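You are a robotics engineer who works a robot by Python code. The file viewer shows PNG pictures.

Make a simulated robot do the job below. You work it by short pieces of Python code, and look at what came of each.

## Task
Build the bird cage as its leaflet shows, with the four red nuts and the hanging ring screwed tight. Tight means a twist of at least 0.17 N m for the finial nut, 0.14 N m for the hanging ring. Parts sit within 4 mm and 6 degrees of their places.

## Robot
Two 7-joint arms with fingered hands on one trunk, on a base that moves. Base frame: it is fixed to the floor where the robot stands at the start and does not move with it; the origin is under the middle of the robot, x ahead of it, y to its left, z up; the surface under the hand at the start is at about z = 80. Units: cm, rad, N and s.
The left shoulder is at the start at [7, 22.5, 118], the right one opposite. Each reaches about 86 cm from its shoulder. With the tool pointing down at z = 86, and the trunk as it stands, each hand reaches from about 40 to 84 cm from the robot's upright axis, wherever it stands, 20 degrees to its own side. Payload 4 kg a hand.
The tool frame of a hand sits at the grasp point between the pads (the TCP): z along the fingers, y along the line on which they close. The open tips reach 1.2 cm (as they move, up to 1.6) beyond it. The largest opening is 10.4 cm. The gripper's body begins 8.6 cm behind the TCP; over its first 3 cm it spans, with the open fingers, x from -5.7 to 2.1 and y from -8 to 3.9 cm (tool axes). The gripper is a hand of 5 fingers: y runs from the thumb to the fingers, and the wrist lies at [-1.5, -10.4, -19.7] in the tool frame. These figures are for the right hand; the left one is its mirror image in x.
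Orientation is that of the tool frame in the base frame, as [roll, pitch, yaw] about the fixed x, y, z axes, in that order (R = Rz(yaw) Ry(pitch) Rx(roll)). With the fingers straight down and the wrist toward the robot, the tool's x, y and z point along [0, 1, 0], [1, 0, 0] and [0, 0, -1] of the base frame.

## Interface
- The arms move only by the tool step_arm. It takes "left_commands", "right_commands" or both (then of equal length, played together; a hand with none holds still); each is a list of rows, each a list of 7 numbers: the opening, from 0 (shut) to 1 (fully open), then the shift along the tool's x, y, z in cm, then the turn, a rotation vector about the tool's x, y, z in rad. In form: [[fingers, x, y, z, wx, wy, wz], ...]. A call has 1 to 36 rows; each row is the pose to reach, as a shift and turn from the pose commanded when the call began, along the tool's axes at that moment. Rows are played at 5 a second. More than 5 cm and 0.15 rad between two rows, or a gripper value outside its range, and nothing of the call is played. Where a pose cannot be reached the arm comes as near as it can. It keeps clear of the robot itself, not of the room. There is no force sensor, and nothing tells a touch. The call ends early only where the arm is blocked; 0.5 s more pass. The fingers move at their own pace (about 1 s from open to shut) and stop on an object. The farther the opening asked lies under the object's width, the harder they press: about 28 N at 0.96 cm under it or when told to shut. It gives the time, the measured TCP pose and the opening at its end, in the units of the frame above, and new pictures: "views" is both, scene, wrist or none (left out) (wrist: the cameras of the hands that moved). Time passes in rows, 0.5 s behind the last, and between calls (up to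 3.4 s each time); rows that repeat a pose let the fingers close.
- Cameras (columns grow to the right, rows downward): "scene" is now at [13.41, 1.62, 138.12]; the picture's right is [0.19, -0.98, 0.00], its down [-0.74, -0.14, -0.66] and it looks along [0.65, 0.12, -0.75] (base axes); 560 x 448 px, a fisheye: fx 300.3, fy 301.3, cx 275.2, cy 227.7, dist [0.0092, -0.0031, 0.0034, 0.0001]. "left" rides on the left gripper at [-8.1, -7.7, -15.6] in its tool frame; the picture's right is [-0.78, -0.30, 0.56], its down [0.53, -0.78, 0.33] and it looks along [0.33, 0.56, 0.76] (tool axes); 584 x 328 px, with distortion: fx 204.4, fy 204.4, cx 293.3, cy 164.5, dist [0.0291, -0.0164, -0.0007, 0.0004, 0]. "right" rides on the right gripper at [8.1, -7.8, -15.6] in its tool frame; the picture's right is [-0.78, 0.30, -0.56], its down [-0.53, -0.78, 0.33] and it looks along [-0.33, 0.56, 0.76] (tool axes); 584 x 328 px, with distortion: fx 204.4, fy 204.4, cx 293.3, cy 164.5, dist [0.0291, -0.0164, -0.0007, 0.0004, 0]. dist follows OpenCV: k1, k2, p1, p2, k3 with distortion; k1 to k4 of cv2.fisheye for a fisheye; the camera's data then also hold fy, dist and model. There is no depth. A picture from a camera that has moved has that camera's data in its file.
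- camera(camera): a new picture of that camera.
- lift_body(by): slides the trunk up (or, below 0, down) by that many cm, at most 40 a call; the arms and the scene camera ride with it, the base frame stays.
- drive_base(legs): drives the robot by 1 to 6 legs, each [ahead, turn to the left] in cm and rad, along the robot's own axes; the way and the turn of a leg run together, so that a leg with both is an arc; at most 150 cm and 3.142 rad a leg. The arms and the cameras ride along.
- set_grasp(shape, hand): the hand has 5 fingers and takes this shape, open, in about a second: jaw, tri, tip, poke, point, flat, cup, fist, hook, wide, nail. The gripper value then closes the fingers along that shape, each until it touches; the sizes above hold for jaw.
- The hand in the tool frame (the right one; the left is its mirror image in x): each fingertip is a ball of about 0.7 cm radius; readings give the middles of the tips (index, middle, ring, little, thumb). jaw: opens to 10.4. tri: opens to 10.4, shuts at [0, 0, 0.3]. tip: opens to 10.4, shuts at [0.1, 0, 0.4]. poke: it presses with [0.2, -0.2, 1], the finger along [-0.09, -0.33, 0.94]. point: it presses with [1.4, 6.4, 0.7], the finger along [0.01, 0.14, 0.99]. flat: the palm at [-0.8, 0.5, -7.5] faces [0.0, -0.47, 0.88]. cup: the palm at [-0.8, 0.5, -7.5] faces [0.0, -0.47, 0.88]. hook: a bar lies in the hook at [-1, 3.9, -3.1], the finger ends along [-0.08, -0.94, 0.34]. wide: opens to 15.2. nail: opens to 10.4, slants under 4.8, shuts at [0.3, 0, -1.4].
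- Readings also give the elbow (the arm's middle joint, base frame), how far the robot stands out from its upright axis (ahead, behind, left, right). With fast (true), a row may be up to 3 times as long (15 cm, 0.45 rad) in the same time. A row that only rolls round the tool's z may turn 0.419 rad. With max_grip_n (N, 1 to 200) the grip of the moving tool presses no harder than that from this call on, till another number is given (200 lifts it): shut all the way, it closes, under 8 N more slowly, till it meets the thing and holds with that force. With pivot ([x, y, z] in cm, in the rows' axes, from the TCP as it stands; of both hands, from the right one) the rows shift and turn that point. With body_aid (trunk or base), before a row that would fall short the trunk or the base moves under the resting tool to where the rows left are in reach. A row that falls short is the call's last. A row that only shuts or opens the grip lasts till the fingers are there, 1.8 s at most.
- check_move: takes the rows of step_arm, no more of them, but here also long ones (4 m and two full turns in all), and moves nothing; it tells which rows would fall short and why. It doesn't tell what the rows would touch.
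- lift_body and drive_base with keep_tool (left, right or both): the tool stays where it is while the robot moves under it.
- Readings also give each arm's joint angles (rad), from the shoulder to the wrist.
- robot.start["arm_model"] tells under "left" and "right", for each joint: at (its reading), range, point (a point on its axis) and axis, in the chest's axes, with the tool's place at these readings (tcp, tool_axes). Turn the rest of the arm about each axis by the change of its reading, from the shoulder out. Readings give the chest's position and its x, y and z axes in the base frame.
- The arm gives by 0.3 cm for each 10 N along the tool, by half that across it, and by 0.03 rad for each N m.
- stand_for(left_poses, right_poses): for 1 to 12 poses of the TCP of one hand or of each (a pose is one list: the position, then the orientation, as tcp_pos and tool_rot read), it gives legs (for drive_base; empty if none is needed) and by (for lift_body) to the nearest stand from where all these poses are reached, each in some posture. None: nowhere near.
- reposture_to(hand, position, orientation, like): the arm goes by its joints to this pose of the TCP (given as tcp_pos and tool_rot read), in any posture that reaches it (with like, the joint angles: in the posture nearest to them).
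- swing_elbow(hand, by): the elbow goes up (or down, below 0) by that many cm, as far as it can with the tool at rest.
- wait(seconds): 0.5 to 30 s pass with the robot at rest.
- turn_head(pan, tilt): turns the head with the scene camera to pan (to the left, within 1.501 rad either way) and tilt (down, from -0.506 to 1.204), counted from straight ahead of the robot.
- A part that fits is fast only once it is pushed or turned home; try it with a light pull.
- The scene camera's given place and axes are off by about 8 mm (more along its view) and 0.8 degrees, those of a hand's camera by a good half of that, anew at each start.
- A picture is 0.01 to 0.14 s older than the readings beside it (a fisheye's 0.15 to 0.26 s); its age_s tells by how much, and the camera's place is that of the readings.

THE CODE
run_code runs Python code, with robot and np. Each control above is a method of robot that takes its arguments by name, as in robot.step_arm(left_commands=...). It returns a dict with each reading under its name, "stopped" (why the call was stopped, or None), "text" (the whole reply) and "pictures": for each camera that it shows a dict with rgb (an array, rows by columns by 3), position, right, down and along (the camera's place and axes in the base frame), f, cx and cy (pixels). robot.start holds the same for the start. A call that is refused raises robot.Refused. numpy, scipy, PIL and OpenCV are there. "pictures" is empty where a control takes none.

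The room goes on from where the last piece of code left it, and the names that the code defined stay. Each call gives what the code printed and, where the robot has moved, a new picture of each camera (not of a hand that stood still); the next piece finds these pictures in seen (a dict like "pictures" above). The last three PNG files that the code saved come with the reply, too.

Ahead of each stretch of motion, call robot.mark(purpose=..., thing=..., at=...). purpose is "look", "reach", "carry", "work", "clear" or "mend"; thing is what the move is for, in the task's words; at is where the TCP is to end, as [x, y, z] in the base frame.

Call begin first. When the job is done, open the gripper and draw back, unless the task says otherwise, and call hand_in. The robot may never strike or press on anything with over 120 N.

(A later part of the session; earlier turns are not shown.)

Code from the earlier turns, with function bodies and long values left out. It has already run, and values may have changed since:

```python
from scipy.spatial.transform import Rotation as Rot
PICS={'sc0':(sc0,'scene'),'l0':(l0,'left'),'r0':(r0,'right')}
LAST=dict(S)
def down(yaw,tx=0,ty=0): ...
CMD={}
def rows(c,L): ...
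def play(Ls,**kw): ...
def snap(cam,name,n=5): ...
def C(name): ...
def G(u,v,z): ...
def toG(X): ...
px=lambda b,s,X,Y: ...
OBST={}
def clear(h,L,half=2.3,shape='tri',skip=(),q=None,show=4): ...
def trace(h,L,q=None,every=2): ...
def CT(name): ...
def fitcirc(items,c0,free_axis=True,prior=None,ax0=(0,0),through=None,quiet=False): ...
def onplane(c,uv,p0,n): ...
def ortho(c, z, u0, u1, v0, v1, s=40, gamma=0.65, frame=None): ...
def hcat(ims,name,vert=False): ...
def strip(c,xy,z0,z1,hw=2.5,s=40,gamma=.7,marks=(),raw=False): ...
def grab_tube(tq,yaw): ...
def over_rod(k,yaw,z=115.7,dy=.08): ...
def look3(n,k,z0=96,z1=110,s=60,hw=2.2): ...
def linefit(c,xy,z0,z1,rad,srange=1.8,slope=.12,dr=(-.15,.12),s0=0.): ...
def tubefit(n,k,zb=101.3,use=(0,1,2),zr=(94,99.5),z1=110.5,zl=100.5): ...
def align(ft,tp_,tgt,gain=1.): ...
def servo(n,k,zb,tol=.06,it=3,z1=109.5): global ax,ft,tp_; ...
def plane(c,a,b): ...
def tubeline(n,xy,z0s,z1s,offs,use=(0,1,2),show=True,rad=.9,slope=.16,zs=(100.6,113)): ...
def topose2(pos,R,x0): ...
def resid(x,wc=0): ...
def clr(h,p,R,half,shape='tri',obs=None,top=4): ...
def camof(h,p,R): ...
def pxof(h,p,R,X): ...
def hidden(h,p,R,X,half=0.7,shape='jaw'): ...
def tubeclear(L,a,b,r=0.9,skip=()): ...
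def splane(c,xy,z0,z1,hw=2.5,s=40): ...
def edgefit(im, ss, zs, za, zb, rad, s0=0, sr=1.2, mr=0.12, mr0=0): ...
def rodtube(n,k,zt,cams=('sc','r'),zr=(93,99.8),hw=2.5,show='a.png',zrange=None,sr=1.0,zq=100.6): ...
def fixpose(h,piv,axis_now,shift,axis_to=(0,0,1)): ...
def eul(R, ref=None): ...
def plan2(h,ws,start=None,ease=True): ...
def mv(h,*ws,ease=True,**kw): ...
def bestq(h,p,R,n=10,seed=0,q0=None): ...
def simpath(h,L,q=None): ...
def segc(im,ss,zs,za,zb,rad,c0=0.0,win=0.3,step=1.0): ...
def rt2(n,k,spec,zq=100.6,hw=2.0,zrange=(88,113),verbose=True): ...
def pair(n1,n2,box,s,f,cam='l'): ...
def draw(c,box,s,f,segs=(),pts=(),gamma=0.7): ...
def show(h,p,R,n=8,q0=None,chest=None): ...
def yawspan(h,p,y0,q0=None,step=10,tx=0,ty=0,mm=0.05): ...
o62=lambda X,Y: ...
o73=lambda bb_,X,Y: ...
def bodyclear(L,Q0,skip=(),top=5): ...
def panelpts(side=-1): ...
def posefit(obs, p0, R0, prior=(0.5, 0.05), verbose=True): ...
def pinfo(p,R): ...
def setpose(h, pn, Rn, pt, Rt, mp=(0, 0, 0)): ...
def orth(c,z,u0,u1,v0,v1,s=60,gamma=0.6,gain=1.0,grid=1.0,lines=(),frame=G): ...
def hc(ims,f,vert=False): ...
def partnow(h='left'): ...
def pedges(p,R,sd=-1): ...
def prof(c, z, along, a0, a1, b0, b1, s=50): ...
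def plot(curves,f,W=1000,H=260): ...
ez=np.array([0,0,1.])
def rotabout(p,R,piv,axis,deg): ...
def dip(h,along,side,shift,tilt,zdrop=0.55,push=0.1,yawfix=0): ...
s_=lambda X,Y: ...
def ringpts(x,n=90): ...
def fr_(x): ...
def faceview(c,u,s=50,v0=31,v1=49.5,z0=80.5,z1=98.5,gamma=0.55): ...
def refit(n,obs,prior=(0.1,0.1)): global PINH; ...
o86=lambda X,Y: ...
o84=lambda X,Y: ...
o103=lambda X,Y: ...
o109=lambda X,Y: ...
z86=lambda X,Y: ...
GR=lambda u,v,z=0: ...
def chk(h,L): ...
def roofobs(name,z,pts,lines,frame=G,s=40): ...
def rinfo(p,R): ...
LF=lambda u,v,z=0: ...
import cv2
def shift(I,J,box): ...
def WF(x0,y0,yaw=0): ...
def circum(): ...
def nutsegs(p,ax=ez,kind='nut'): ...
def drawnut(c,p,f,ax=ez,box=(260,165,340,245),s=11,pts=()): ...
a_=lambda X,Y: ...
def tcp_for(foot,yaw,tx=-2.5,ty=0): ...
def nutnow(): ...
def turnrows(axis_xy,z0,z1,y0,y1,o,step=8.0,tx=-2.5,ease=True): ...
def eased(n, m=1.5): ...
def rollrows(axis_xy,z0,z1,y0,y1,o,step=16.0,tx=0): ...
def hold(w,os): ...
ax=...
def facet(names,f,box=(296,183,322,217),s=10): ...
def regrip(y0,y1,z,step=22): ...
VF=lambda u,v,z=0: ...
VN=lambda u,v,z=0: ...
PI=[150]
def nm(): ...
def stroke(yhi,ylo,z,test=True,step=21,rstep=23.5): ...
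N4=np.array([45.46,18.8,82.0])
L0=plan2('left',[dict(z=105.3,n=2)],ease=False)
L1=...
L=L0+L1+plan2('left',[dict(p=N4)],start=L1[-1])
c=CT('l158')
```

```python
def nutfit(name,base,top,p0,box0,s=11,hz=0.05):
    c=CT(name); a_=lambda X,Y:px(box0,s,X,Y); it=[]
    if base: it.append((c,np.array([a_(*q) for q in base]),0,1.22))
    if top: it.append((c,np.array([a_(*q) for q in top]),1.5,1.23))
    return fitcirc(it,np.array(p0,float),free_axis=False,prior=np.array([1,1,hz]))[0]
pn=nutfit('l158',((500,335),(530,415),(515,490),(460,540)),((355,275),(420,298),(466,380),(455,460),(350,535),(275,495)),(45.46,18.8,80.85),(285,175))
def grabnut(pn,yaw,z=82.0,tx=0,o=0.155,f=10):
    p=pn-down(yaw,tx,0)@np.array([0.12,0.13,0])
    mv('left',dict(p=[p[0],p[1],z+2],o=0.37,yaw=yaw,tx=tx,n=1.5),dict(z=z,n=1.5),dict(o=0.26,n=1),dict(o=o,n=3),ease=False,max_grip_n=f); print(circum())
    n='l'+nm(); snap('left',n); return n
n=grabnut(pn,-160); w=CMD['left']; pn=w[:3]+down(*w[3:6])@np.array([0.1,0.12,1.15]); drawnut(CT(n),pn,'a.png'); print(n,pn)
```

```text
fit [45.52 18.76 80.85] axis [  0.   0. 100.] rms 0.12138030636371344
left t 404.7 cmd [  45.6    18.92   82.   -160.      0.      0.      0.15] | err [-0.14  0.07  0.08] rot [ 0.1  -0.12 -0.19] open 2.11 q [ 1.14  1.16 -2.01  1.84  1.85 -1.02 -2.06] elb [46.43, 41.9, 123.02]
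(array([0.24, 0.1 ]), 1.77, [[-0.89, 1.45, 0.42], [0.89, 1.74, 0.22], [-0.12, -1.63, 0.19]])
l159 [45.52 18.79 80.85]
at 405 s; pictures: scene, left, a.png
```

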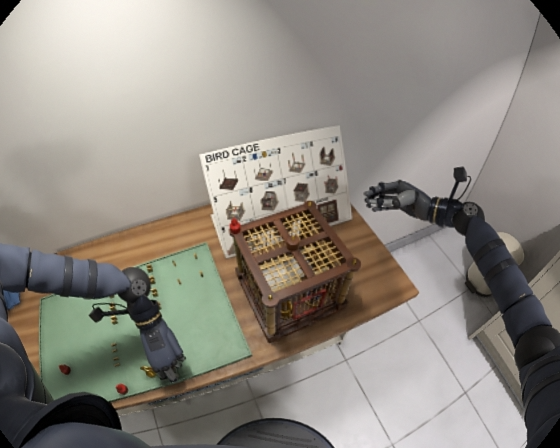

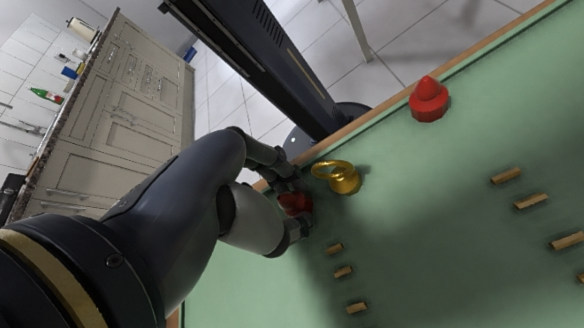

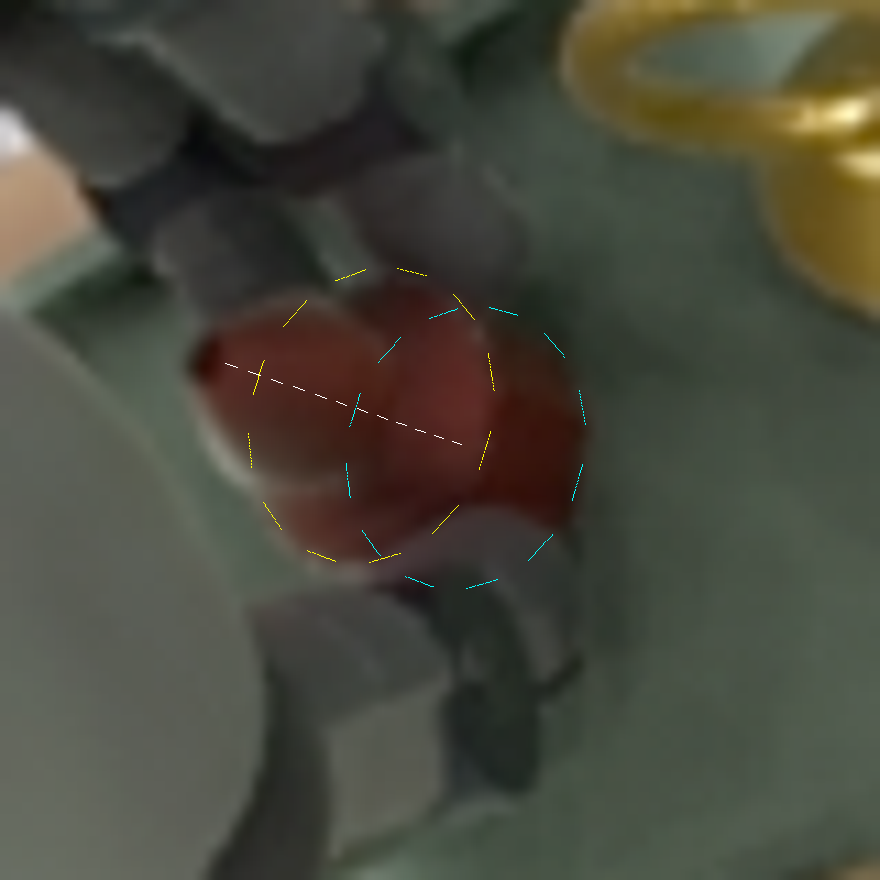

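```python
OBST.pop('n4',None); NINH=np.array([0.12,0.07,1.15]); NAX=np.array([0,0,-1.])
def tcp_for(foot,yaw,tx=0,ty=0): return np.array(foot)-down(yaw,tx,ty)@NINH
RD_=G(-9.25,9.6,100.55); YH=35
pe=tcp_for(RD_+[0,0,2.7],YH)
L=plan2('left',[dict(z=83.2,n=1),dict(z=87,n=1.3),dict(p=G(-7,29,96),v=4,yaw=-145,w=16),dict(p=G(-8,19,103.5),v=4,yaw=-110,w=16),dict(p=G(-9.2,12,104.6),v=3,yaw=-50,w=18),dict(p=pe,yaw=YH,v=3,w=18)])
print(len(L)); Lx=L+plan2('left',[dict(z=100.6,n=1),dict(yaw=-60,w=30),dict(yaw=-160,w=30),dict(yaw=-260,w=30)],start=L[-1],ease=False); print(len(Lx)); chk('left',Lx); clear('left',L,half=1.7); trace('left',Lx,every=2)
```

```text
17
29
every row is in reach
left fingertips at the last pose, as now bent (base frame): [[53.2, -4.2, 100.3], [51.4, -4.3, 100.4], [50.2, -6.9, 107.0], [49.1, -7.1, 107.5], [52.8, -7.4, 100.5]]
ik err 0.49 margin 0.01 q [ 1.57  0.31 -1.77  2.15  1.21 -2.    2.73] elbow [ 58.2   15.96 129.59] [('ring', 2.1, 0, (-1.0, 2.0, 0.0)), ('rodNL', 2.6, 12, (-1.0, 2.0, 0.0)), ('roof', 4.1, 15, (0.0, -2.0, 0.0)), ('onNL', 4.8, 16, (0.0, -2.0, 0.0))]
0 [  45.6    18.92   83.58 -160.  ] [ 1.11  1.19 -1.93  1.88  1.83 -1.06 -2.03] 0.0 [ 45.71  42.61 123.24]
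2 [  46.21   17.59   88.88 -156.48] [ 1.11  1.27 -1.78  2.    1.85 -1.17 -1.89] 0.0 [ 44.18  44.1  124.56]
4 [  47.9    13.63   94.98 -145.42] [ 1.16  1.29 -1.63  2.09  1.92 -1.19 -1.62] 0.0 [ 44.15  44.3  125.49]
6 [  49.44    8.15   99.94 -126.61] [ 1.2   1.26 -1.52  2.17  1.91 -1.07 -1.18] 0.0 [ 45.05  43.69 125.85]
8 [  50.67    2.76  103.38 -101.57] [ 1.25  1.21 -1.47  2.28  1.65 -0.9  -0.51] 0.0 [ 46.43  42.61 126.02]
10 [ 51.41  -1.38 104.27 -68.07] [ 1.23  1.09 -1.45  2.43  1.01 -0.99  0.54] 0.0 [ 48.96  39.93 124.62]
12 [ 51.92  -3.95 104.56 -33.71] [ 1.18  0.82 -1.43  2.48  0.66 -1.53  1.32] 0.0 [ 53.28  32.6  121.2 ]
14 [ 52.23  -4.92 104.48   0.64] [ 1.24  0.54 -1.51  2.38  0.7  -2.    1.96] 0.2 [ 56.31  23.7  120.76]
16 [ 52.54  -5.9  104.4   35.  ] [ 1.57  0.31 -1.77  2.15  1.21 -2.    2.73] 0.1 [ 58.2   15.96 129.59]
18 [ 52.54  -5.9  100.6   17.5 ] [ 1.62  0.34 -1.97  2.23  1.   -1.78  2.55] 0.0 [ 58.23  16.85 130.73]
20 [ 52.54  -5.9  100.6  -38.  ] [ 1.72  0.66 -2.13  2.39  0.59 -1.14  1.68] 0.0 [ 56.52  27.73 133.02]
22 [ 52.54  -5.9  100.6  -93.5 ] [ 2.14  0.5  -2.56  2.17  1.26 -0.03  0.4 ] 4.3 [ 54.15  24.06 144.63]
24 [  52.54   -5.9   100.6  -149.  ] [ 2.06  0.32 -2.56  1.8  -0.14  0.77  1.11] 1.7 [ 55.41  17.84 143.45]
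26 [ 52.54  -5.9  100.6  155.5 ] [ 1.87  0.2  -2.31  1.6  -0.65  1.33  0.78] 0.0 [ 56.83  13.16 138.52]
28 [ 52.54  -5.9  100.6  100.  ] [ 1.83  0.09 -2.18  1.71 -1.12  1.58  0.31] 0.0 [ 56.26   9.18 137.56]
at 405 s; pictures: scene
```

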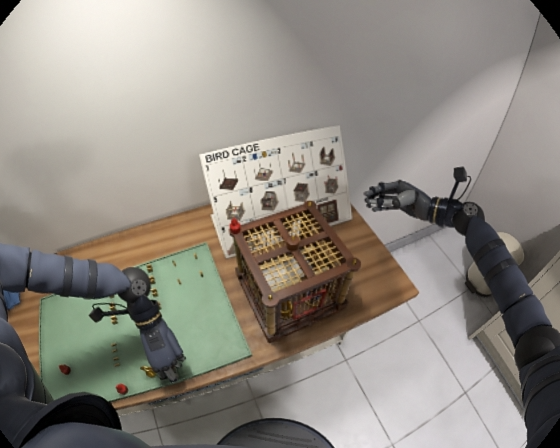

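```python
robot.mark(purpose='carry',thing='red nut',at=[float(x) for x in tcp_for(RD_,YH)])
play({'left':L}); print(circum()); n='l'+nm(); snap('left',n); snap('scene','sc'+n[1:]); c=CT(n); print(n)
pn,ax=nutnow(); drawnut(c,pn,'a.png',ax,box=(265,165,355,245),pts=[(RD_,'rod')])
def rodview(n,R0,f):
    c=CT(n); g=toG(R0); u,v=round(g[0]*2)/2,round(g[1]*2)/2
    hc([orth(c,100.55,u-2,u+2,v-2,v+2,130,0.6,1.2,0.5),orth(c,99.25,u-2.5,u+2.5,v-2.5,v+2.5,104,0.6,1.2,0.5)],f); print('cam',toG(c['position']))
rodview(n,RD_,'b.png'); print(toG(pn))
```

```text
Traceback (most recent call last):
  File "code264", line 2, in <module>
    play({'left':L}); print(circum()); n='l'+nm(); snap('left',n); snap('scene','sc'+n[1:]); c=CT(n); print(n)
    ~~~~^^^^^^^^^^^^
  File "code8", line 57, in play
    r=upd(robot.step_arm(**a,**kw))
          ~~~~~~~~~~~~~~^^^^^^^^^^
Refused: row 7 steps farther than a row can; nothing moved
at 405 s; pictures: scene
```

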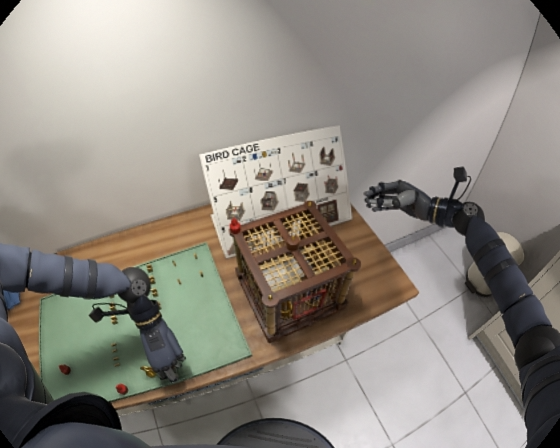

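```python
L=plan2('left',[dict(z=83.2,n=1),dict(z=87,yaw=-150,n=1.3,w=8.2),dict(p=G(-7,29,96),v=4,yaw=-120,w=8.2),dict(p=G(-7,19,103.5),v=4,yaw=-85,w=8.2),dict(p=G(-8,12,104.6),v=3,yaw=-40,w=8.2),dict(p=pe,yaw=YH,v=3,w=8.2)])
print(len(L)); chk('left',L); clear('left',L,half=1.7)
```

```text
25
every row is in reach
left fingertips at the last pose, as now bent (base frame): [[54.2, -5.7, 104.1], [53.4, -4.1, 104.2], [50.5, -4.1, 110.8], [49.9, -3.2, 111.3], [51.2, -6.7, 104.3]]
ik err 0.27 margin 0.01 q [ 1.59  0.31 -1.8   2.15  1.22 -1.98  2.74] elbow [ 58.19  15.79 130.34] [('ring', 2.1, 0, (-1.0, 2.0, 0.0)), ('rodNL', 2.6, 22, (0.0, -2.0, 0.0)), ('roof', 4.1, 21, (0.0, -2.0, 0.0)), ('onNL', 4.8, 24, (0.0, -2.0, 0.0))]
at 405 s; pictures: scene
```

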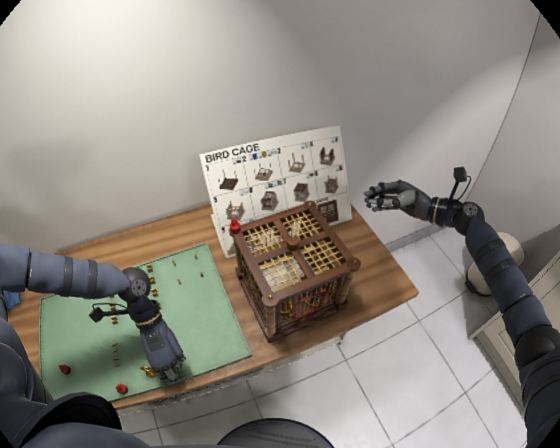

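```python
play({'left':L}); print(circum()); n='l'+nm(); snap('left',n); snap('scene','sc'+n[1:]); c=CT(n); print(n)
pn,ax=nutnow(); drawnut(c,pn,'a.png',ax,box=(265,165,355,245),pts=[(RD_,'rod')])
def rodview(n,R0,f):
    c=CT(n); g=toG(R0); u,v=round(g[0]*2)/2,round(g[1]*2)/2
    hc([orth(c,100.55,u-2,u+2,v-2,v+2,130,0.6,1.2,0.5),orth(c,99.25,u-2.5,u+2.5,v-2.5,v+2.5,104,0.6,1.2,0.5)],f); print('cam',toG(c['position']))
rodview(n,RD_,'b.png'); print(toG(pn))
```

```text
left t 410.3 cmd [ 52.54  -5.9  104.4   35.     0.     0.     0.15] | err [0.11 0.14 0.11] rot [ 0.07 -0.2  -0.04] open 1.81 q [ 1.67  0.29 -1.87  2.15  1.26 -1.9   2.77] elb [57.97, 15.06, 133.0]
(array([0.25, 0.1 ]), 1.77, [[-0.89, 1.45, 0.42], [0.95, 1.72, 0.35], [-0.12, -1.63, 0.19]])
l160
cam [-14.49  -0.29 120.14]
[ -9.25   9.6  103.25]
at 410 s; pictures: scene, left, a.png, b.png
```

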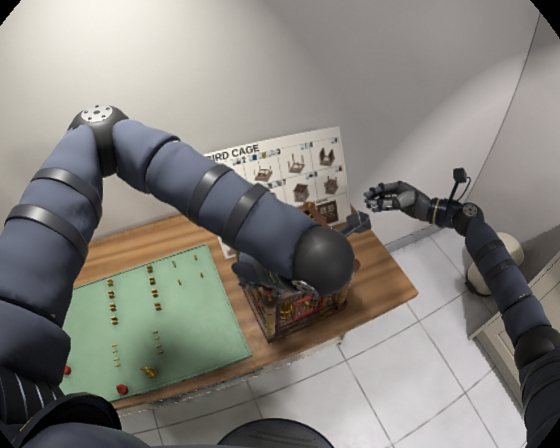

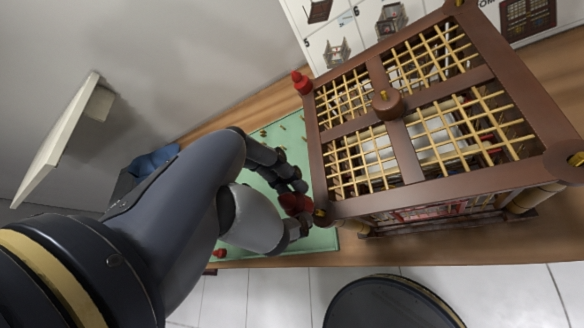

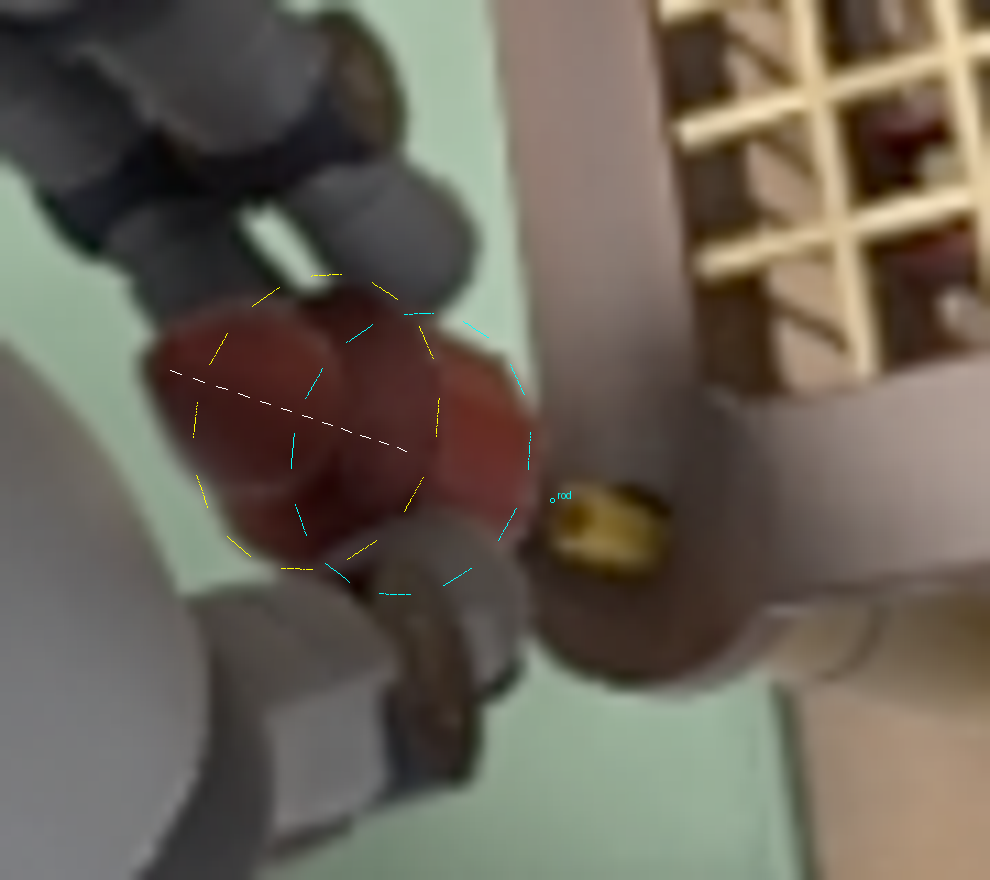

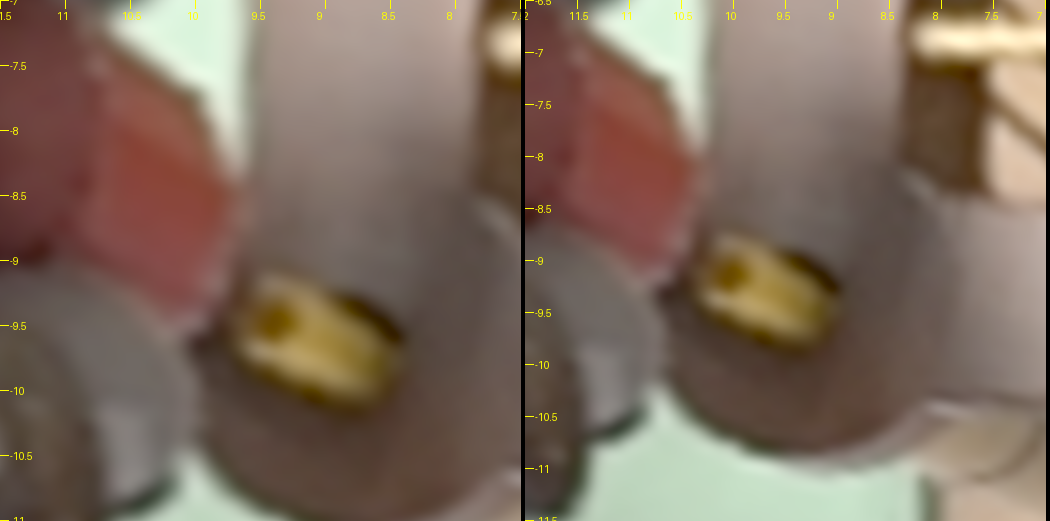

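```python
p2=nutfit(n,((505,360),(541,432),(525,515)),((350,287),(415,322),(440,400),(300,570),(235,545)),pn,(265,165),hz=0.02)
w=CMD['left']; NINH=down(*w[3:6]).T@(p2-w[:3]); print(NINH)
RD_=G(-9.47,9.38,100.55); nh=n
mv('left',dict(p=tcp_for(RD_+[0,0,0.35],YH),n=3)); n='l'+nm(); snap('left',n)
def roofshift(n1,n2,box,z=99.1,s=40):
    # apparent shift (du,dv) of the roof in picture n2 against n1
    u0,u1,v0,v1=box; m=1.0
    a=orth(CT(n1),z,u0,u1,v0,v1,s).raw.mean(2).astype(np.float32); b=orth(CT(n2),z,u0-m/2,u1+m/2,v0-m/2,v1+m/2,s).raw.mean(2).astype(np.float32)
    r=cv2.matchTemplate(b,a,cv2.TM_CCOEFF_NORMED); y,x=np.unravel_index(r.argmax(),r.shape)
    return np.round([-(y-s*m/2)/s,-(x-s*m/2)/s,r.max()],2)
print(roofshift(nh,n,(-9,-4,2,8)),roofshift(nh,n,(-4,1.5,3,9)),roofshift(nh,n,(-10,-5,-3,3)))
hc([orth(CT(k),99.2,-12,-3,3,12,57,0.6,1.2,0.5) for k in (nh,n)],'b.png')
```

```text
fit [ 52.48  -5.84 103.25] axis [  0.   0. 100.] rms 0.3478395657653637
[ 0.09 -0.02  1.15]
left t 411.4 cmd [ 52.46  -6.11 102.05  35.     0.     0.     0.15] | err [-0.04  0.18  0.11] rot [ 0.01 -0.11 -0.04] open 1.86 q [ 1.68  0.25 -1.96  2.13  1.24 -1.82  2.81] elb [57.93, 13.85, 133.34]
[0.02 0.02 0.88] [0.02 0.02 0.85] [0.05 0.02 0.8 ]
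at 411 s; pictures: scene, left, b.png
```

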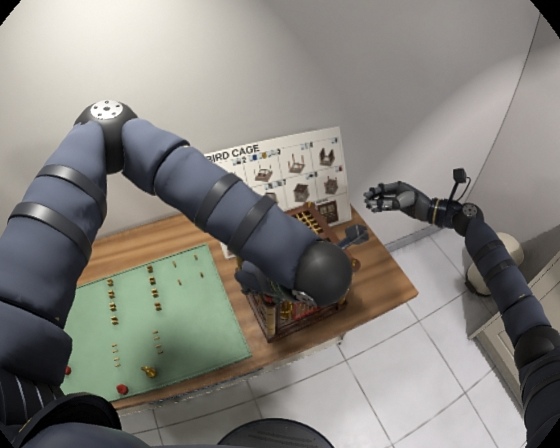

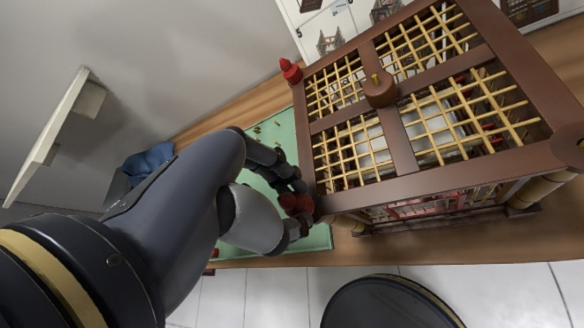

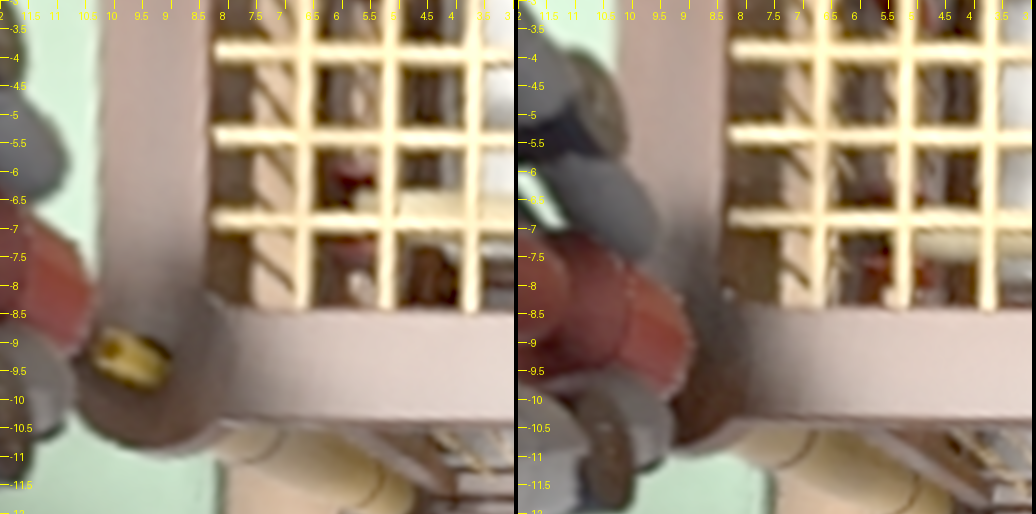

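```python
RD_=G(-9.45,9.40,100.55); n0=n
mv('left',dict(p=tcp_for(RD_+[0,0,-0.3],YH),n=2),dict(p=tcp_for(RD_+[0,0,-0.8],YH),n=2),ease=False); print(circum()); n='l'+nm(); snap('left',n)
print(roofshift(nh,n,(-9,-4,2,8)),roofshift(nh,n,(-4,1.5,3,9)))
pn,ax=nutnow(); hc([drawnut(CT(k),PICS[k][0]['cmd']['left'][:3]+down(YH)@NINH,'/tmp/t.png',ez,box=(270,170,335,235),s=8) for k in (n0,n)],'a.png')
```

```text
left t 412.7 cmd [ 52.47  -6.08 100.9   35.     0.     0.     0.15] | err [0.12 0.25 0.34] rot [-0.02 -0.27 -0.04] open 1.82 q [ 1.66  0.25 -1.98  2.12  1.22 -1.81  2.81] elb [57.98, 13.76, 132.74]
(array([0.06, 0.11]), 1.65, [[-0.89, 1.47, 0.45], [0.88, 1.55, 0.34], [0.0, -1.54, 0.24]])
[-0.08  0.02  0.79] [-0.1   0.02  0.83]
at 413 s; pictures: scene, left, t.png, a.png
```

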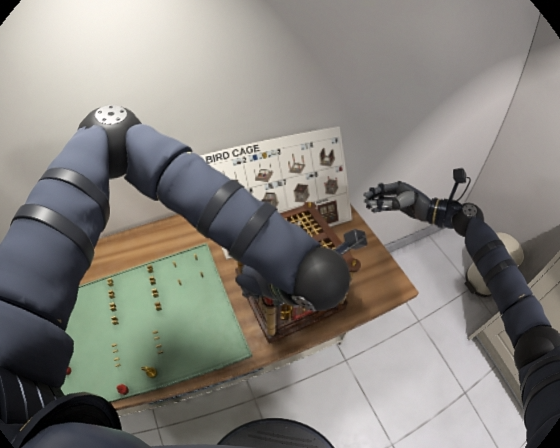

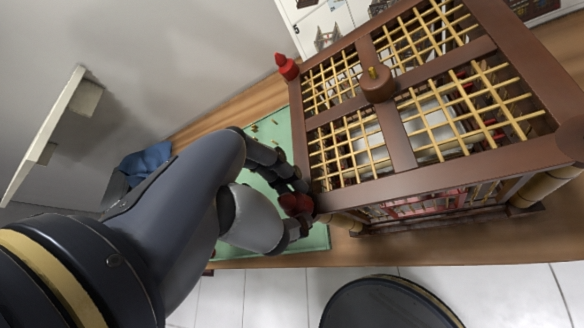

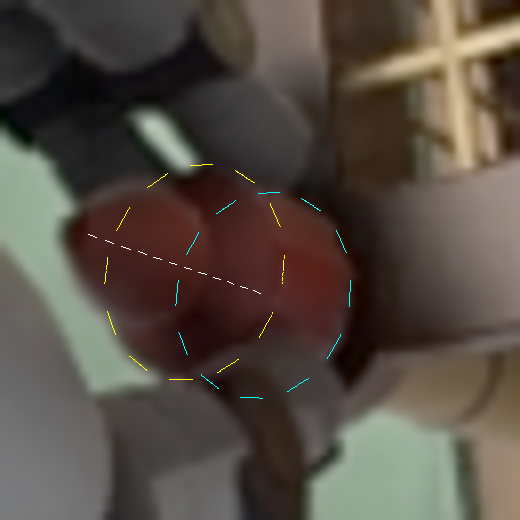

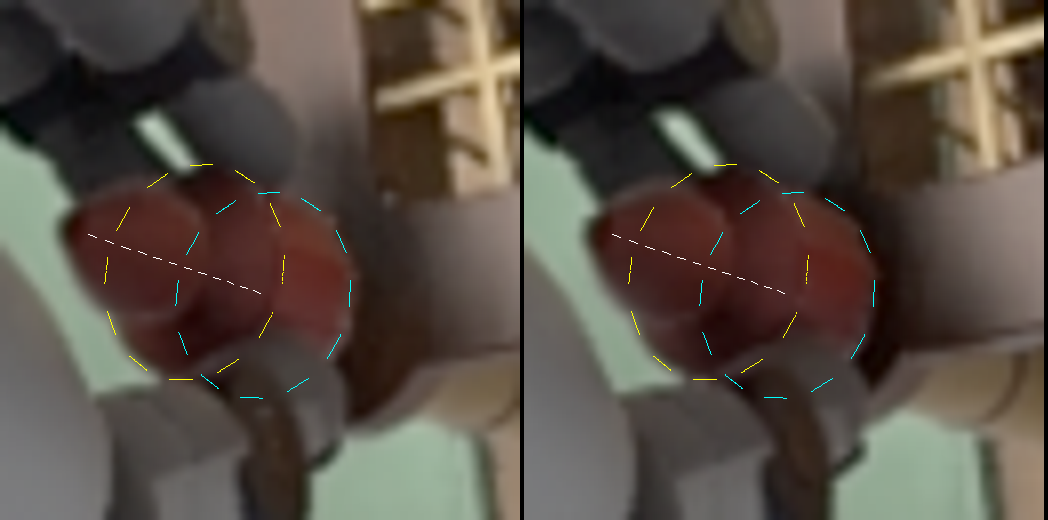

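```python
AX=RD_[:2]; NINH=np.array([0.11,0.05,1.15]); z=CMD['left'][2]
robot.mark(purpose='work',thing='red nut',at=[float(AX[0]),float(AX[1]),100.5])
play({'left':rollrows(AX,z,z-0.03,YH,-60,0.155,step=10)}); print(circum())
NINH=np.array([0.14,0.12,1.15])
print(robot.check_move(left_commands=rows(CMD['left'],rollrows(AX,z-0.03,z-0.1,-60,-260,0.155,step=10)))['text'][:300]); print(LAST['text'].split('left joints')[1][:60])
trace('left',rollrows(AX,z-0.03,z-0.1,-60,-260,0.155,step=10),every=2)
```

```text
left t 415.4 cmd [ 52.29  -6.03 100.87 -60.     0.     0.     0.15] | err [-0.2   0.11  0.16] rot [ 0.17 -0.23  0.02] open 1.78 q [ 1.8   0.75 -2.2   2.35  0.66 -0.79  1.27] elb [55.5, 30.49, 134.54]
(array([ 0.26, -0.02]), 1.75, [[-0.77, 1.39, 0.39], [0.84, 1.63, 0.38], [-0.12, -1.72, 0.25]])
every row is in reach
left fingertips at the last pose, as now bent (base frame): [[53.1, -4.6, 100.5], [51.4, -4.6, 100.6], [50.2, -6.8, 107.5], [49.0, -7.1, 107.9], [53.0, -7.6, 100.6]]
 allow a turn about the tool's z of: [0.524, -1.92]
trunk tr
0 [ 52.23  -5.97 100.87 -64.61] [ 1.77  0.79 -2.17  2.33  0.72 -0.73  1.11] 0.0 [ 54.78  31.61 133.88]
2 [ 52.26  -5.91 100.86 -83.69] [ 1.84  0.79 -2.24  2.23  1.1  -0.47  0.5 ] 0.0 [ 54.42  31.89 135.38]
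4 [  52.3    -5.87  100.86 -102.77] [ 1.81  0.79 -2.19  2.11  1.75 -0.48 -0.4 ] 0.0 [ 54.66  31.6  134.74]
6 [  52.35   -5.84  100.85 -121.84] [ 1.59  0.8  -1.91  1.98  1.97 -0.79 -0.91] 0.0 [ 55.05  31.54 130.04]
8 [  52.41   -5.83  100.84 -140.92] [ 1.47  0.73 -1.74  1.85  2.05 -1.07 -1.23] 0.0 [ 55.82  29.4  127.23]
10 [  52.47   -5.85  100.84 -160.  ] [ 1.41  0.63 -1.65  1.74  2.06 -1.33 -1.49] 0.0 [ 56.62  26.36 125.48]
12 [  52.53   -5.88  100.83 -179.08] [ 1.39  0.53 -1.62  1.66  2.04 -1.54 -1.73] 0.0 [ 57.24  23.04 124.68]
14 [  52.57   -5.92  100.82 -198.16] [ 1.4   0.43 -1.64  1.6   2.01 -1.7  -1.97] 0.0 [ 57.66  19.85 124.89]
16 [  52.59   -5.98  100.82 -217.23] [ 1.45  0.35 -1.7   1.59  1.96 -1.8  -2.21] 0.0 [ 57.9   17.02 126.01]
18 [  52.59   -6.04  100.81 -236.31] [ 1.51  0.27 -1.79  1.62  1.9  -1.85 -2.45] 0.0 [ 57.95  14.65 127.75]
20 [  52.57   -6.1   100.8  -255.39] [ 1.58  0.22 -1.87  1.69  1.82 -1.85 -2.68] 0.0 [ 57.82  12.8  129.78]
21 [  52.57   -6.11  100.8  -260.  ] [ 1.6   0.2  -1.9   1.71  1.81 -1.84 -2.74] 0.0 [ 57.75  12.35 130.55]
at 415 s; pictures: scene, left
```

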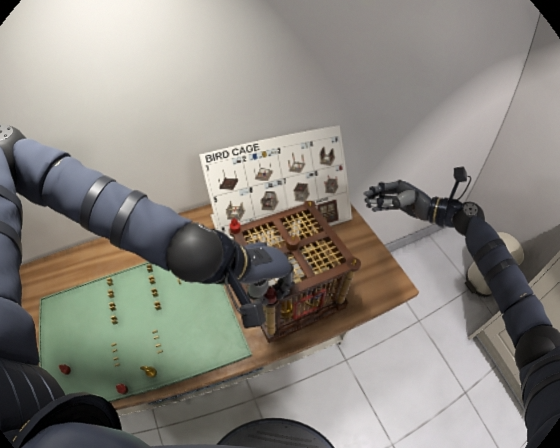

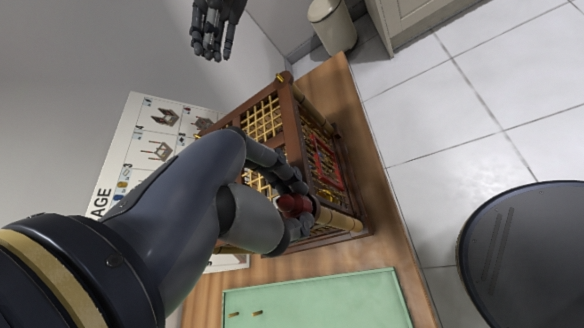

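```python
z=CMD['left'][2]; t0=LAST['time_s']; L=rollrows(AX,z,z-0.2,-60,-255,0.155,step=11); r=play({'left':L}); print(len(L),LAST['time_s']-t0,circum()); n='l'+nm(); snap('left',n); print(n)
print(LAST['text'].split('left joints')[1][:60])
w=CMD['left']; drawnut(CT(n),w[:3]+down(*w[3:6])@NINH,'a.png',ez,box=(270,170,335,235),s=8)
orth(CT(n),99.25,-13,-5,5,13,75,0.6,1.2,0.5).save('b.png'); print(toG(CT(n)['position']))
```

```text
left t 419.7 cmd [  52.58   -6.1   100.67 -255.      0.      0.      0.15] | err [0.09 0.29 0.27] rot [ 0.11  0.15 -0.01] open 1.94 q [ 1.64  0.19 -1.97  1.68  1.88 -1.77 -2.71] elb [57.39, 11.88, 132.27]
19 4.300000000000011 (array([0.26, 0.09]), 1.76, [[-0.87, 1.44, 0.36], [0.89, 1.73, 0.36], [0.04, -1.65, 0.21]])
l163
 allow a turn about the tool's z of: [0.524, -2.618]
trunk t
[ -1.93   1.05 116.41]
at 420 s; pictures: scene, left, a.png, b.png
```

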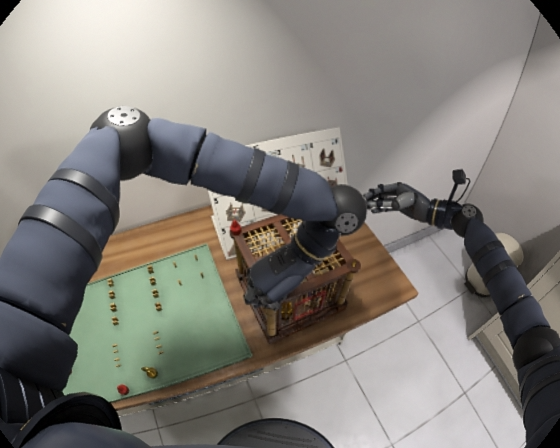

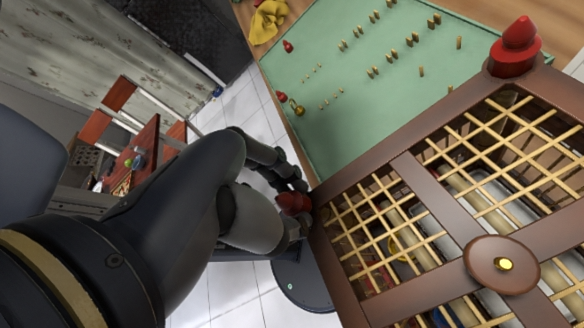

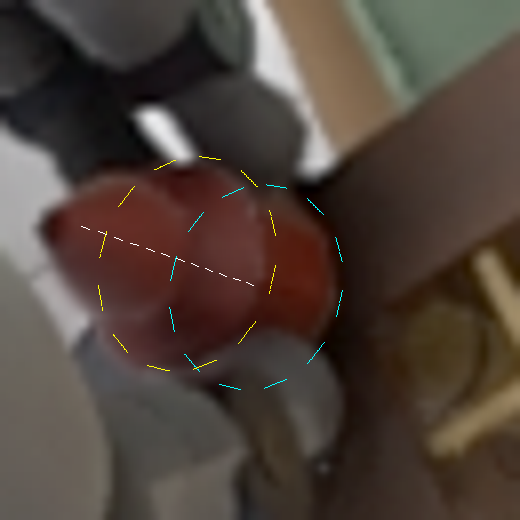

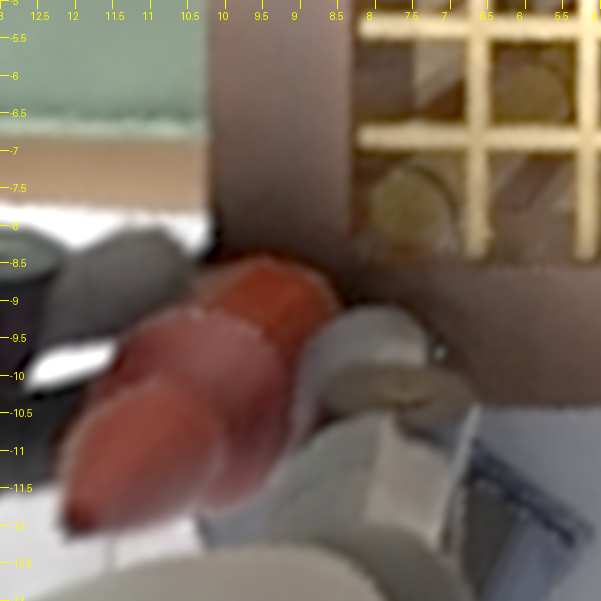

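```python
def twist():
    T=np.array(LAST['left_fingertips']); return round(float((T[0,0]+T[1,0])/2-T[4,0]),2)
def stroke(yhi,ylo,z,step=16,rstep=23,oc=0.12,f=18):
    y=CMD['left'][3]
    while y>yhi+1: y-=360
    Lr=hold(CMD['left'],[0.36])+rollrows(AX,CMD['left'][2],z,y,yhi,0.39,step=rstep); Lr+=hold(Lr[-1],[oc])
    play({'left':Lr+rollrows(AX,z,z,yhi,ylo,oc,step=step)},max_grip_n=f); a='l'+nm(); snap('left',a); print(a,'twist',twist(),circum()); return a
nref=n; S=[n]
for k in range(2):
    S.append(stroke(35,-255,100.58)); print(roofshift(nref,S[-1],(-8,-2,1.5,7.5)))
    if twist()>0.3: break
facet(S,'a.png'); hc([orth(CT(k),99.25,-13,-7,7,13,57,0.6,1.2,0.5) for k in S],'b.png')
```

```text
left t 430.4 cmd [  52.58   -6.1   100.58 -255.      0.      0.      0.12] | err [0.06 0.11 0.04] rot [-0.2   0.18 -0.01] open 1.76 q [ 1.68  0.18 -2.01  1.69  1.92 -1.73 -2.72] elb [57.63, 11.54, 133.19]
l164 twist -0.05 (array([0.19, 0.21]), 1.67, [[-0.92, 1.46, 0.23], [0.89, 1.73, 0.36], [0.03, -1.45, 0.31]])
[0.05 0.05 0.98]
left t 441.5 cmd [  52.58   -6.1   100.58 -255.      0.      0.      0.12] | err [-0.08  0.1   0.09] rot [ 0.06 -0.1  -0.18] open 1.91 q [ 1.67  0.18 -2.01  1.68  1.91 -1.73 -2.72] elb [57.69, 11.95, 133.14]
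l165 twist 0.05 (array([-0.02,  0.15]), 1.67, [[-0.9, 1.58, 0.27], [0.92, 1.54, 0.29], [-0.04, -1.52, 0.21]])
[0.22 0.1  0.96]
at 442 s; pictures: scene, a.png, b.png
```

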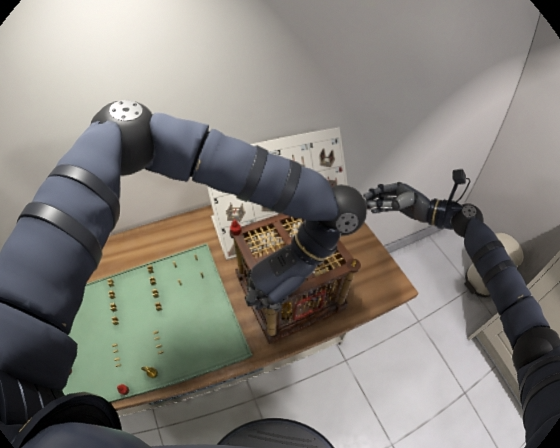

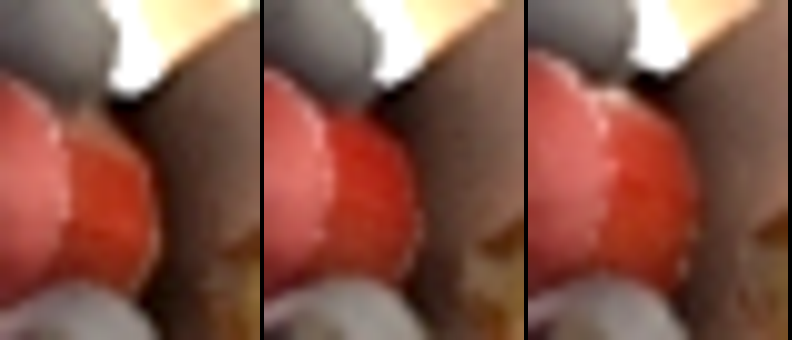

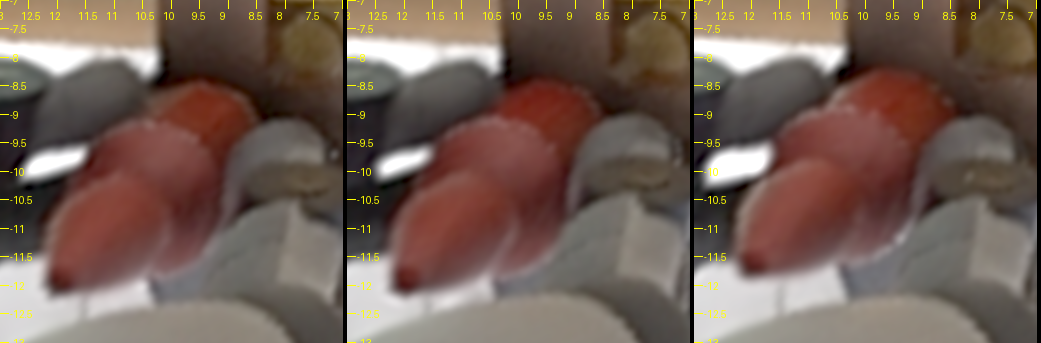

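```python
AX=G(-9.36,9.45,0)[:2]
def roterr():
    R=Rot.from_euler('xyz',LAST['left_tool_rot']).as_matrix(); return np.degrees(Rot.from_matrix(R@down(*CMD['left'][3:6]).T).as_rotvec())[2].round(2)
def goon(y1,step=16,oc=0.12):
    w=CMD['left']; play({'left':rollrows(AX,w[2],w[2],w[3],y1,oc,step=step)}); a='l'+nm(); snap('left',a); print(a,'twist',twist(),roterr(),circum()); return a
def seated(): return twist()>0.27 and roterr()>0.2
S=[stroke(35,-255,100.52)]; print(roofshift(nref,S[-1],(-8,-2,1.5,7.5)))
if not seated():
    S.append(stroke(35,-130,100.5))
    if not seated(): S.append(goon(-255)); print(roofshift(nref,S[-1],(-8,-2,1.5,7.5)))
facet(S,'a.png')
```

```text
left t 452.7 cmd [  52.64   -6.02  100.52 -255.      0.      0.      0.12] | err [-0.17 -0.05  0.1 ] rot [-0.21  0.42 -0.18] open 1.05 q [ 1.67  0.18 -2.01  1.69  1.91 -1.73 -2.72] elb [57.7, 11.7, 133.44]
l166 twist 0.02 (array([ 0.23, -0.01]), 1.54, [[-0.89, 1.04, 0.36], [0.87, 1.39, 0.48], [-0.03, -1.52, 0.29]])
[0.28 0.05 0.98]
left t 461.8 cmd [  52.45   -5.76  100.5  -130.      0.      0.      0.12] | err [-0.07  0.37  0.1 ] rot [-0.03  0.1  -0.11] open 1.83 q [ 1.67  0.73 -2.03  1.92  2.15 -0.8  -1.15] elb [55.93, 29.79, 132.31]
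l167 twist 0.1 (array([0.18, 0.1 ]), 1.67, [[-0.91, 1.37, 0.25], [0.9, 1.61, 0.23], [-0.11, -1.54, 0.23]])
left t 464.0 cmd [  52.64   -6.02  100.5  -255.      0.      0.      0.12] | err [0.07 0.13 0.08] rot [-0.27 -0.01  0.05] open 1.78 q [ 1.66  0.19 -2.    1.69  1.89 -1.74 -2.71] elb [57.74, 11.92, 132.93]
l168 twist 0.02 0.05 (array([0.18, 0.14]), 1.64, [[-0.96, 1.32, 0.28], [0.9, 1.61, 0.23], [-0.05, -1.48, 0.29]])
[0.12 0.1  0.99]
at 464 s; pictures: scene, a.png
```

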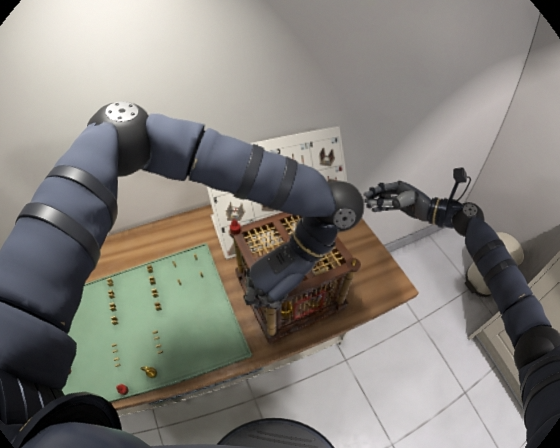

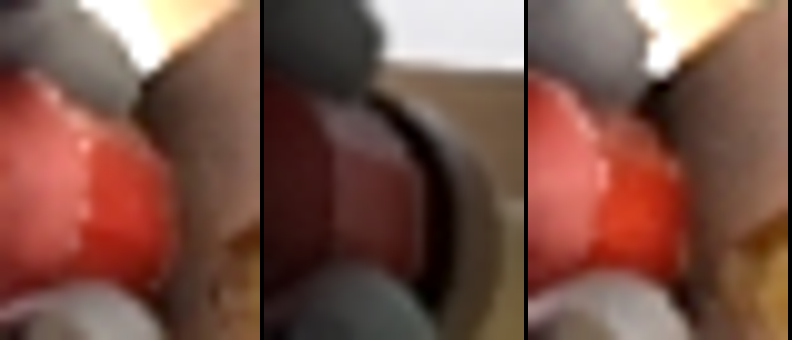

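```python
S=[stroke(35,-75,100.5)]
for y in (-165,-255):
    if not seated(): S.append(goon(y,step=14))
facet(S,'a.png')
```

```text
left t 471.4 cmd [ 52.31  -5.86 100.5  -75.     0.     0.     0.12] | err [-0.13  0.09  0.18] rot [-0.31 -0.32 -0.05] open 1.43 q [ 1.8   0.79 -2.24  2.27  0.81 -0.55  0.87] elb [54.43, 31.91, 135.19]
l169 twist 0.18 (array([0.1 , 0.09]), 1.52, [[-0.88, 1.25, 0.42], [0.95, 1.35, 0.48], [-0.15, -1.4, 0.22]])
left t 473.7 cmd [  52.56   -5.78  100.5  -165.      0.      0.      0.12] | err [-0.14  0.29  0.17] rot [-0.16 -0.07  0.23] open 1.58 q [ 1.58  0.58 -1.91  1.72  2.22 -1.22 -1.67] elb [57.35, 24.53, 130.42]
l170 twist 0.69 0.23 (array([0.14, 0.02]), 1.56, [[-0.86, 1.21, 0.38], [0.95, 1.35, 0.48], [-0.64, -1.33, 0.28]])
at 474 s; pictures: scene, left, a.png
```

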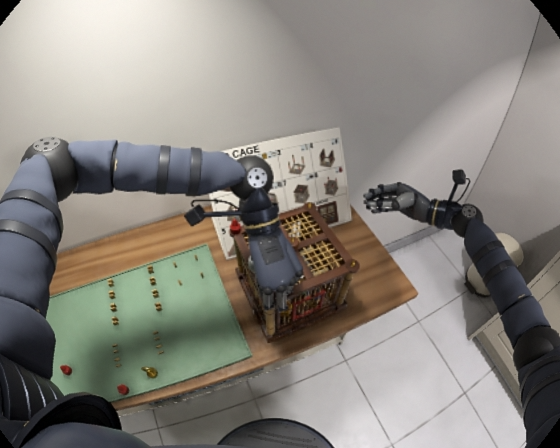

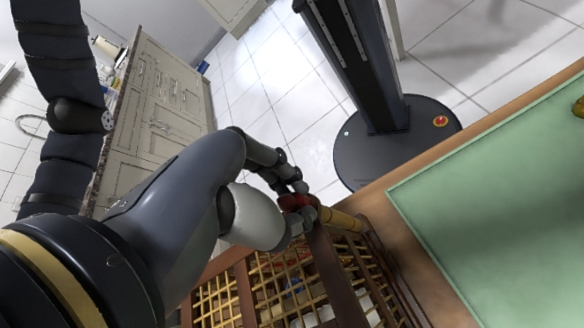

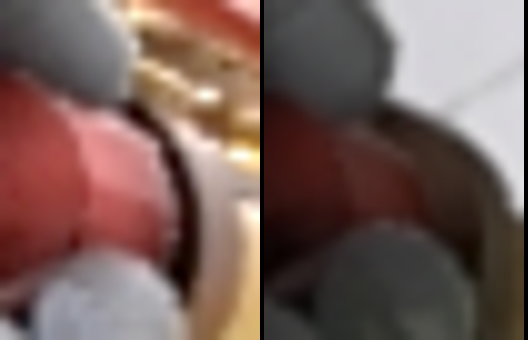

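```python
z=100.5
mv('left',dict(o=0.37,n=1),ease=False); print('free',roterr()); n='l'+nm(); snap('left',n); print(n,roofshift(nref,n,(-8,-2,1.5,7.5)))
orth(CT(n),99.25,-13,-5,5,13,75,0.6,1.2,0.5).save('b.png'); print(toG(CT(n)['position']))
```

```text
left t 475.0 cmd [  52.56   -5.78  100.5  -165.      0.      0.      0.37] | err [ 0.21  0.19 -0.04] rot [-0.12  0.   -0.  ] open 4.07 q [ 1.58  0.57 -1.91  1.71  2.22 -1.23 -1.67] elb [57.44, 24.35, 130.54]
free -0.0
l171 [0.35 0.32 0.5 ]
[ -1.01  16.97 116.24]
at 475 s; pictures: scene, left, b.png
```

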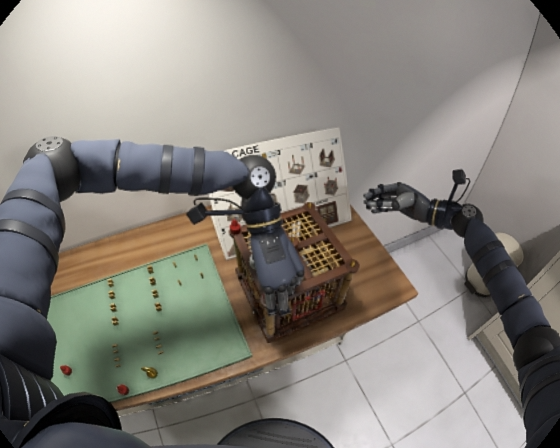

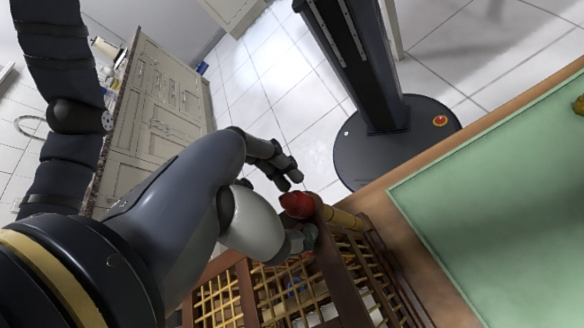

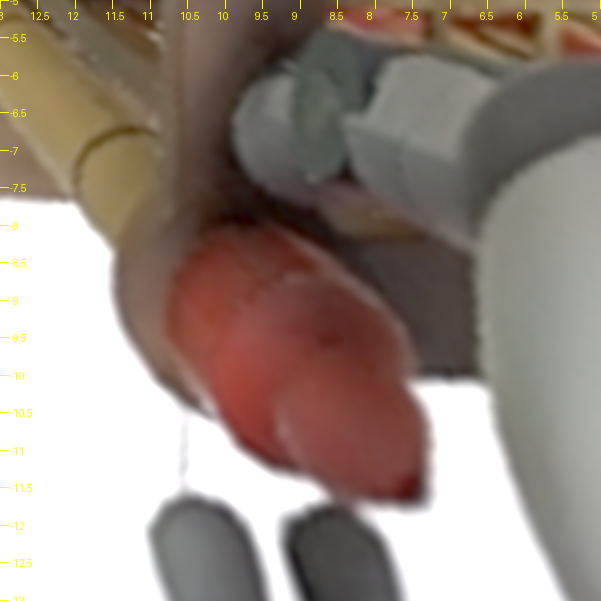

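```python
AX=G(-9.23,9.55,0)[:2]; NINH=np.array([0.12,0.12,1.15])
Lr=rollrows(AX,z,z,-165,-125,0.37,step=20); play({'left':Lr+hold(Lr[-1],[0.0,0.0])},max_grip_n=30); n0='l'+nm(); snap('left',n0); print(n0,twist(),roterr(),circum())
S=[n0,goon(-137,step=6,oc=0.0)]
facet(S,'a.png',box=(285,180,325,225),s=9)
```

```text
left t 477.9 cmd [  52.54   -5.64  100.5  -125.      0.      0.      0.  ] | err [0.03 0.13 0.17] rot [-0.22 -0.06 -0.01] open 1.43 q [ 1.69  0.76 -2.04  1.96  2.1  -0.75 -1.05] elb [55.32, 30.83, 132.53]
l172 -0.05 -0.01 (array([0.31, 0.01]), 1.63, [[-0.83, 1.18, 0.38], [0.8, 1.57, 0.33], [0.04, -1.6, 0.39]])
left t 478.8 cmd [  52.57   -5.63  100.5  -137.      0.      0.      0.  ] | err [-0.01  0.    0.13] rot [-0.31 -0.09  0.19] open 1.39 q [ 1.64  0.72 -1.99  1.88  2.18 -0.89 -1.27] elb [56.22, 29.1, 131.42]
l173 twist 0.28 0.19 (array([ 0.05, -0.03]), 1.66, [[-0.91, 1.32, 0.38], [0.9, 1.39, 0.39], [-0.29, -1.65, 0.26]])
at 479 s; pictures: scene, left, a.png
```

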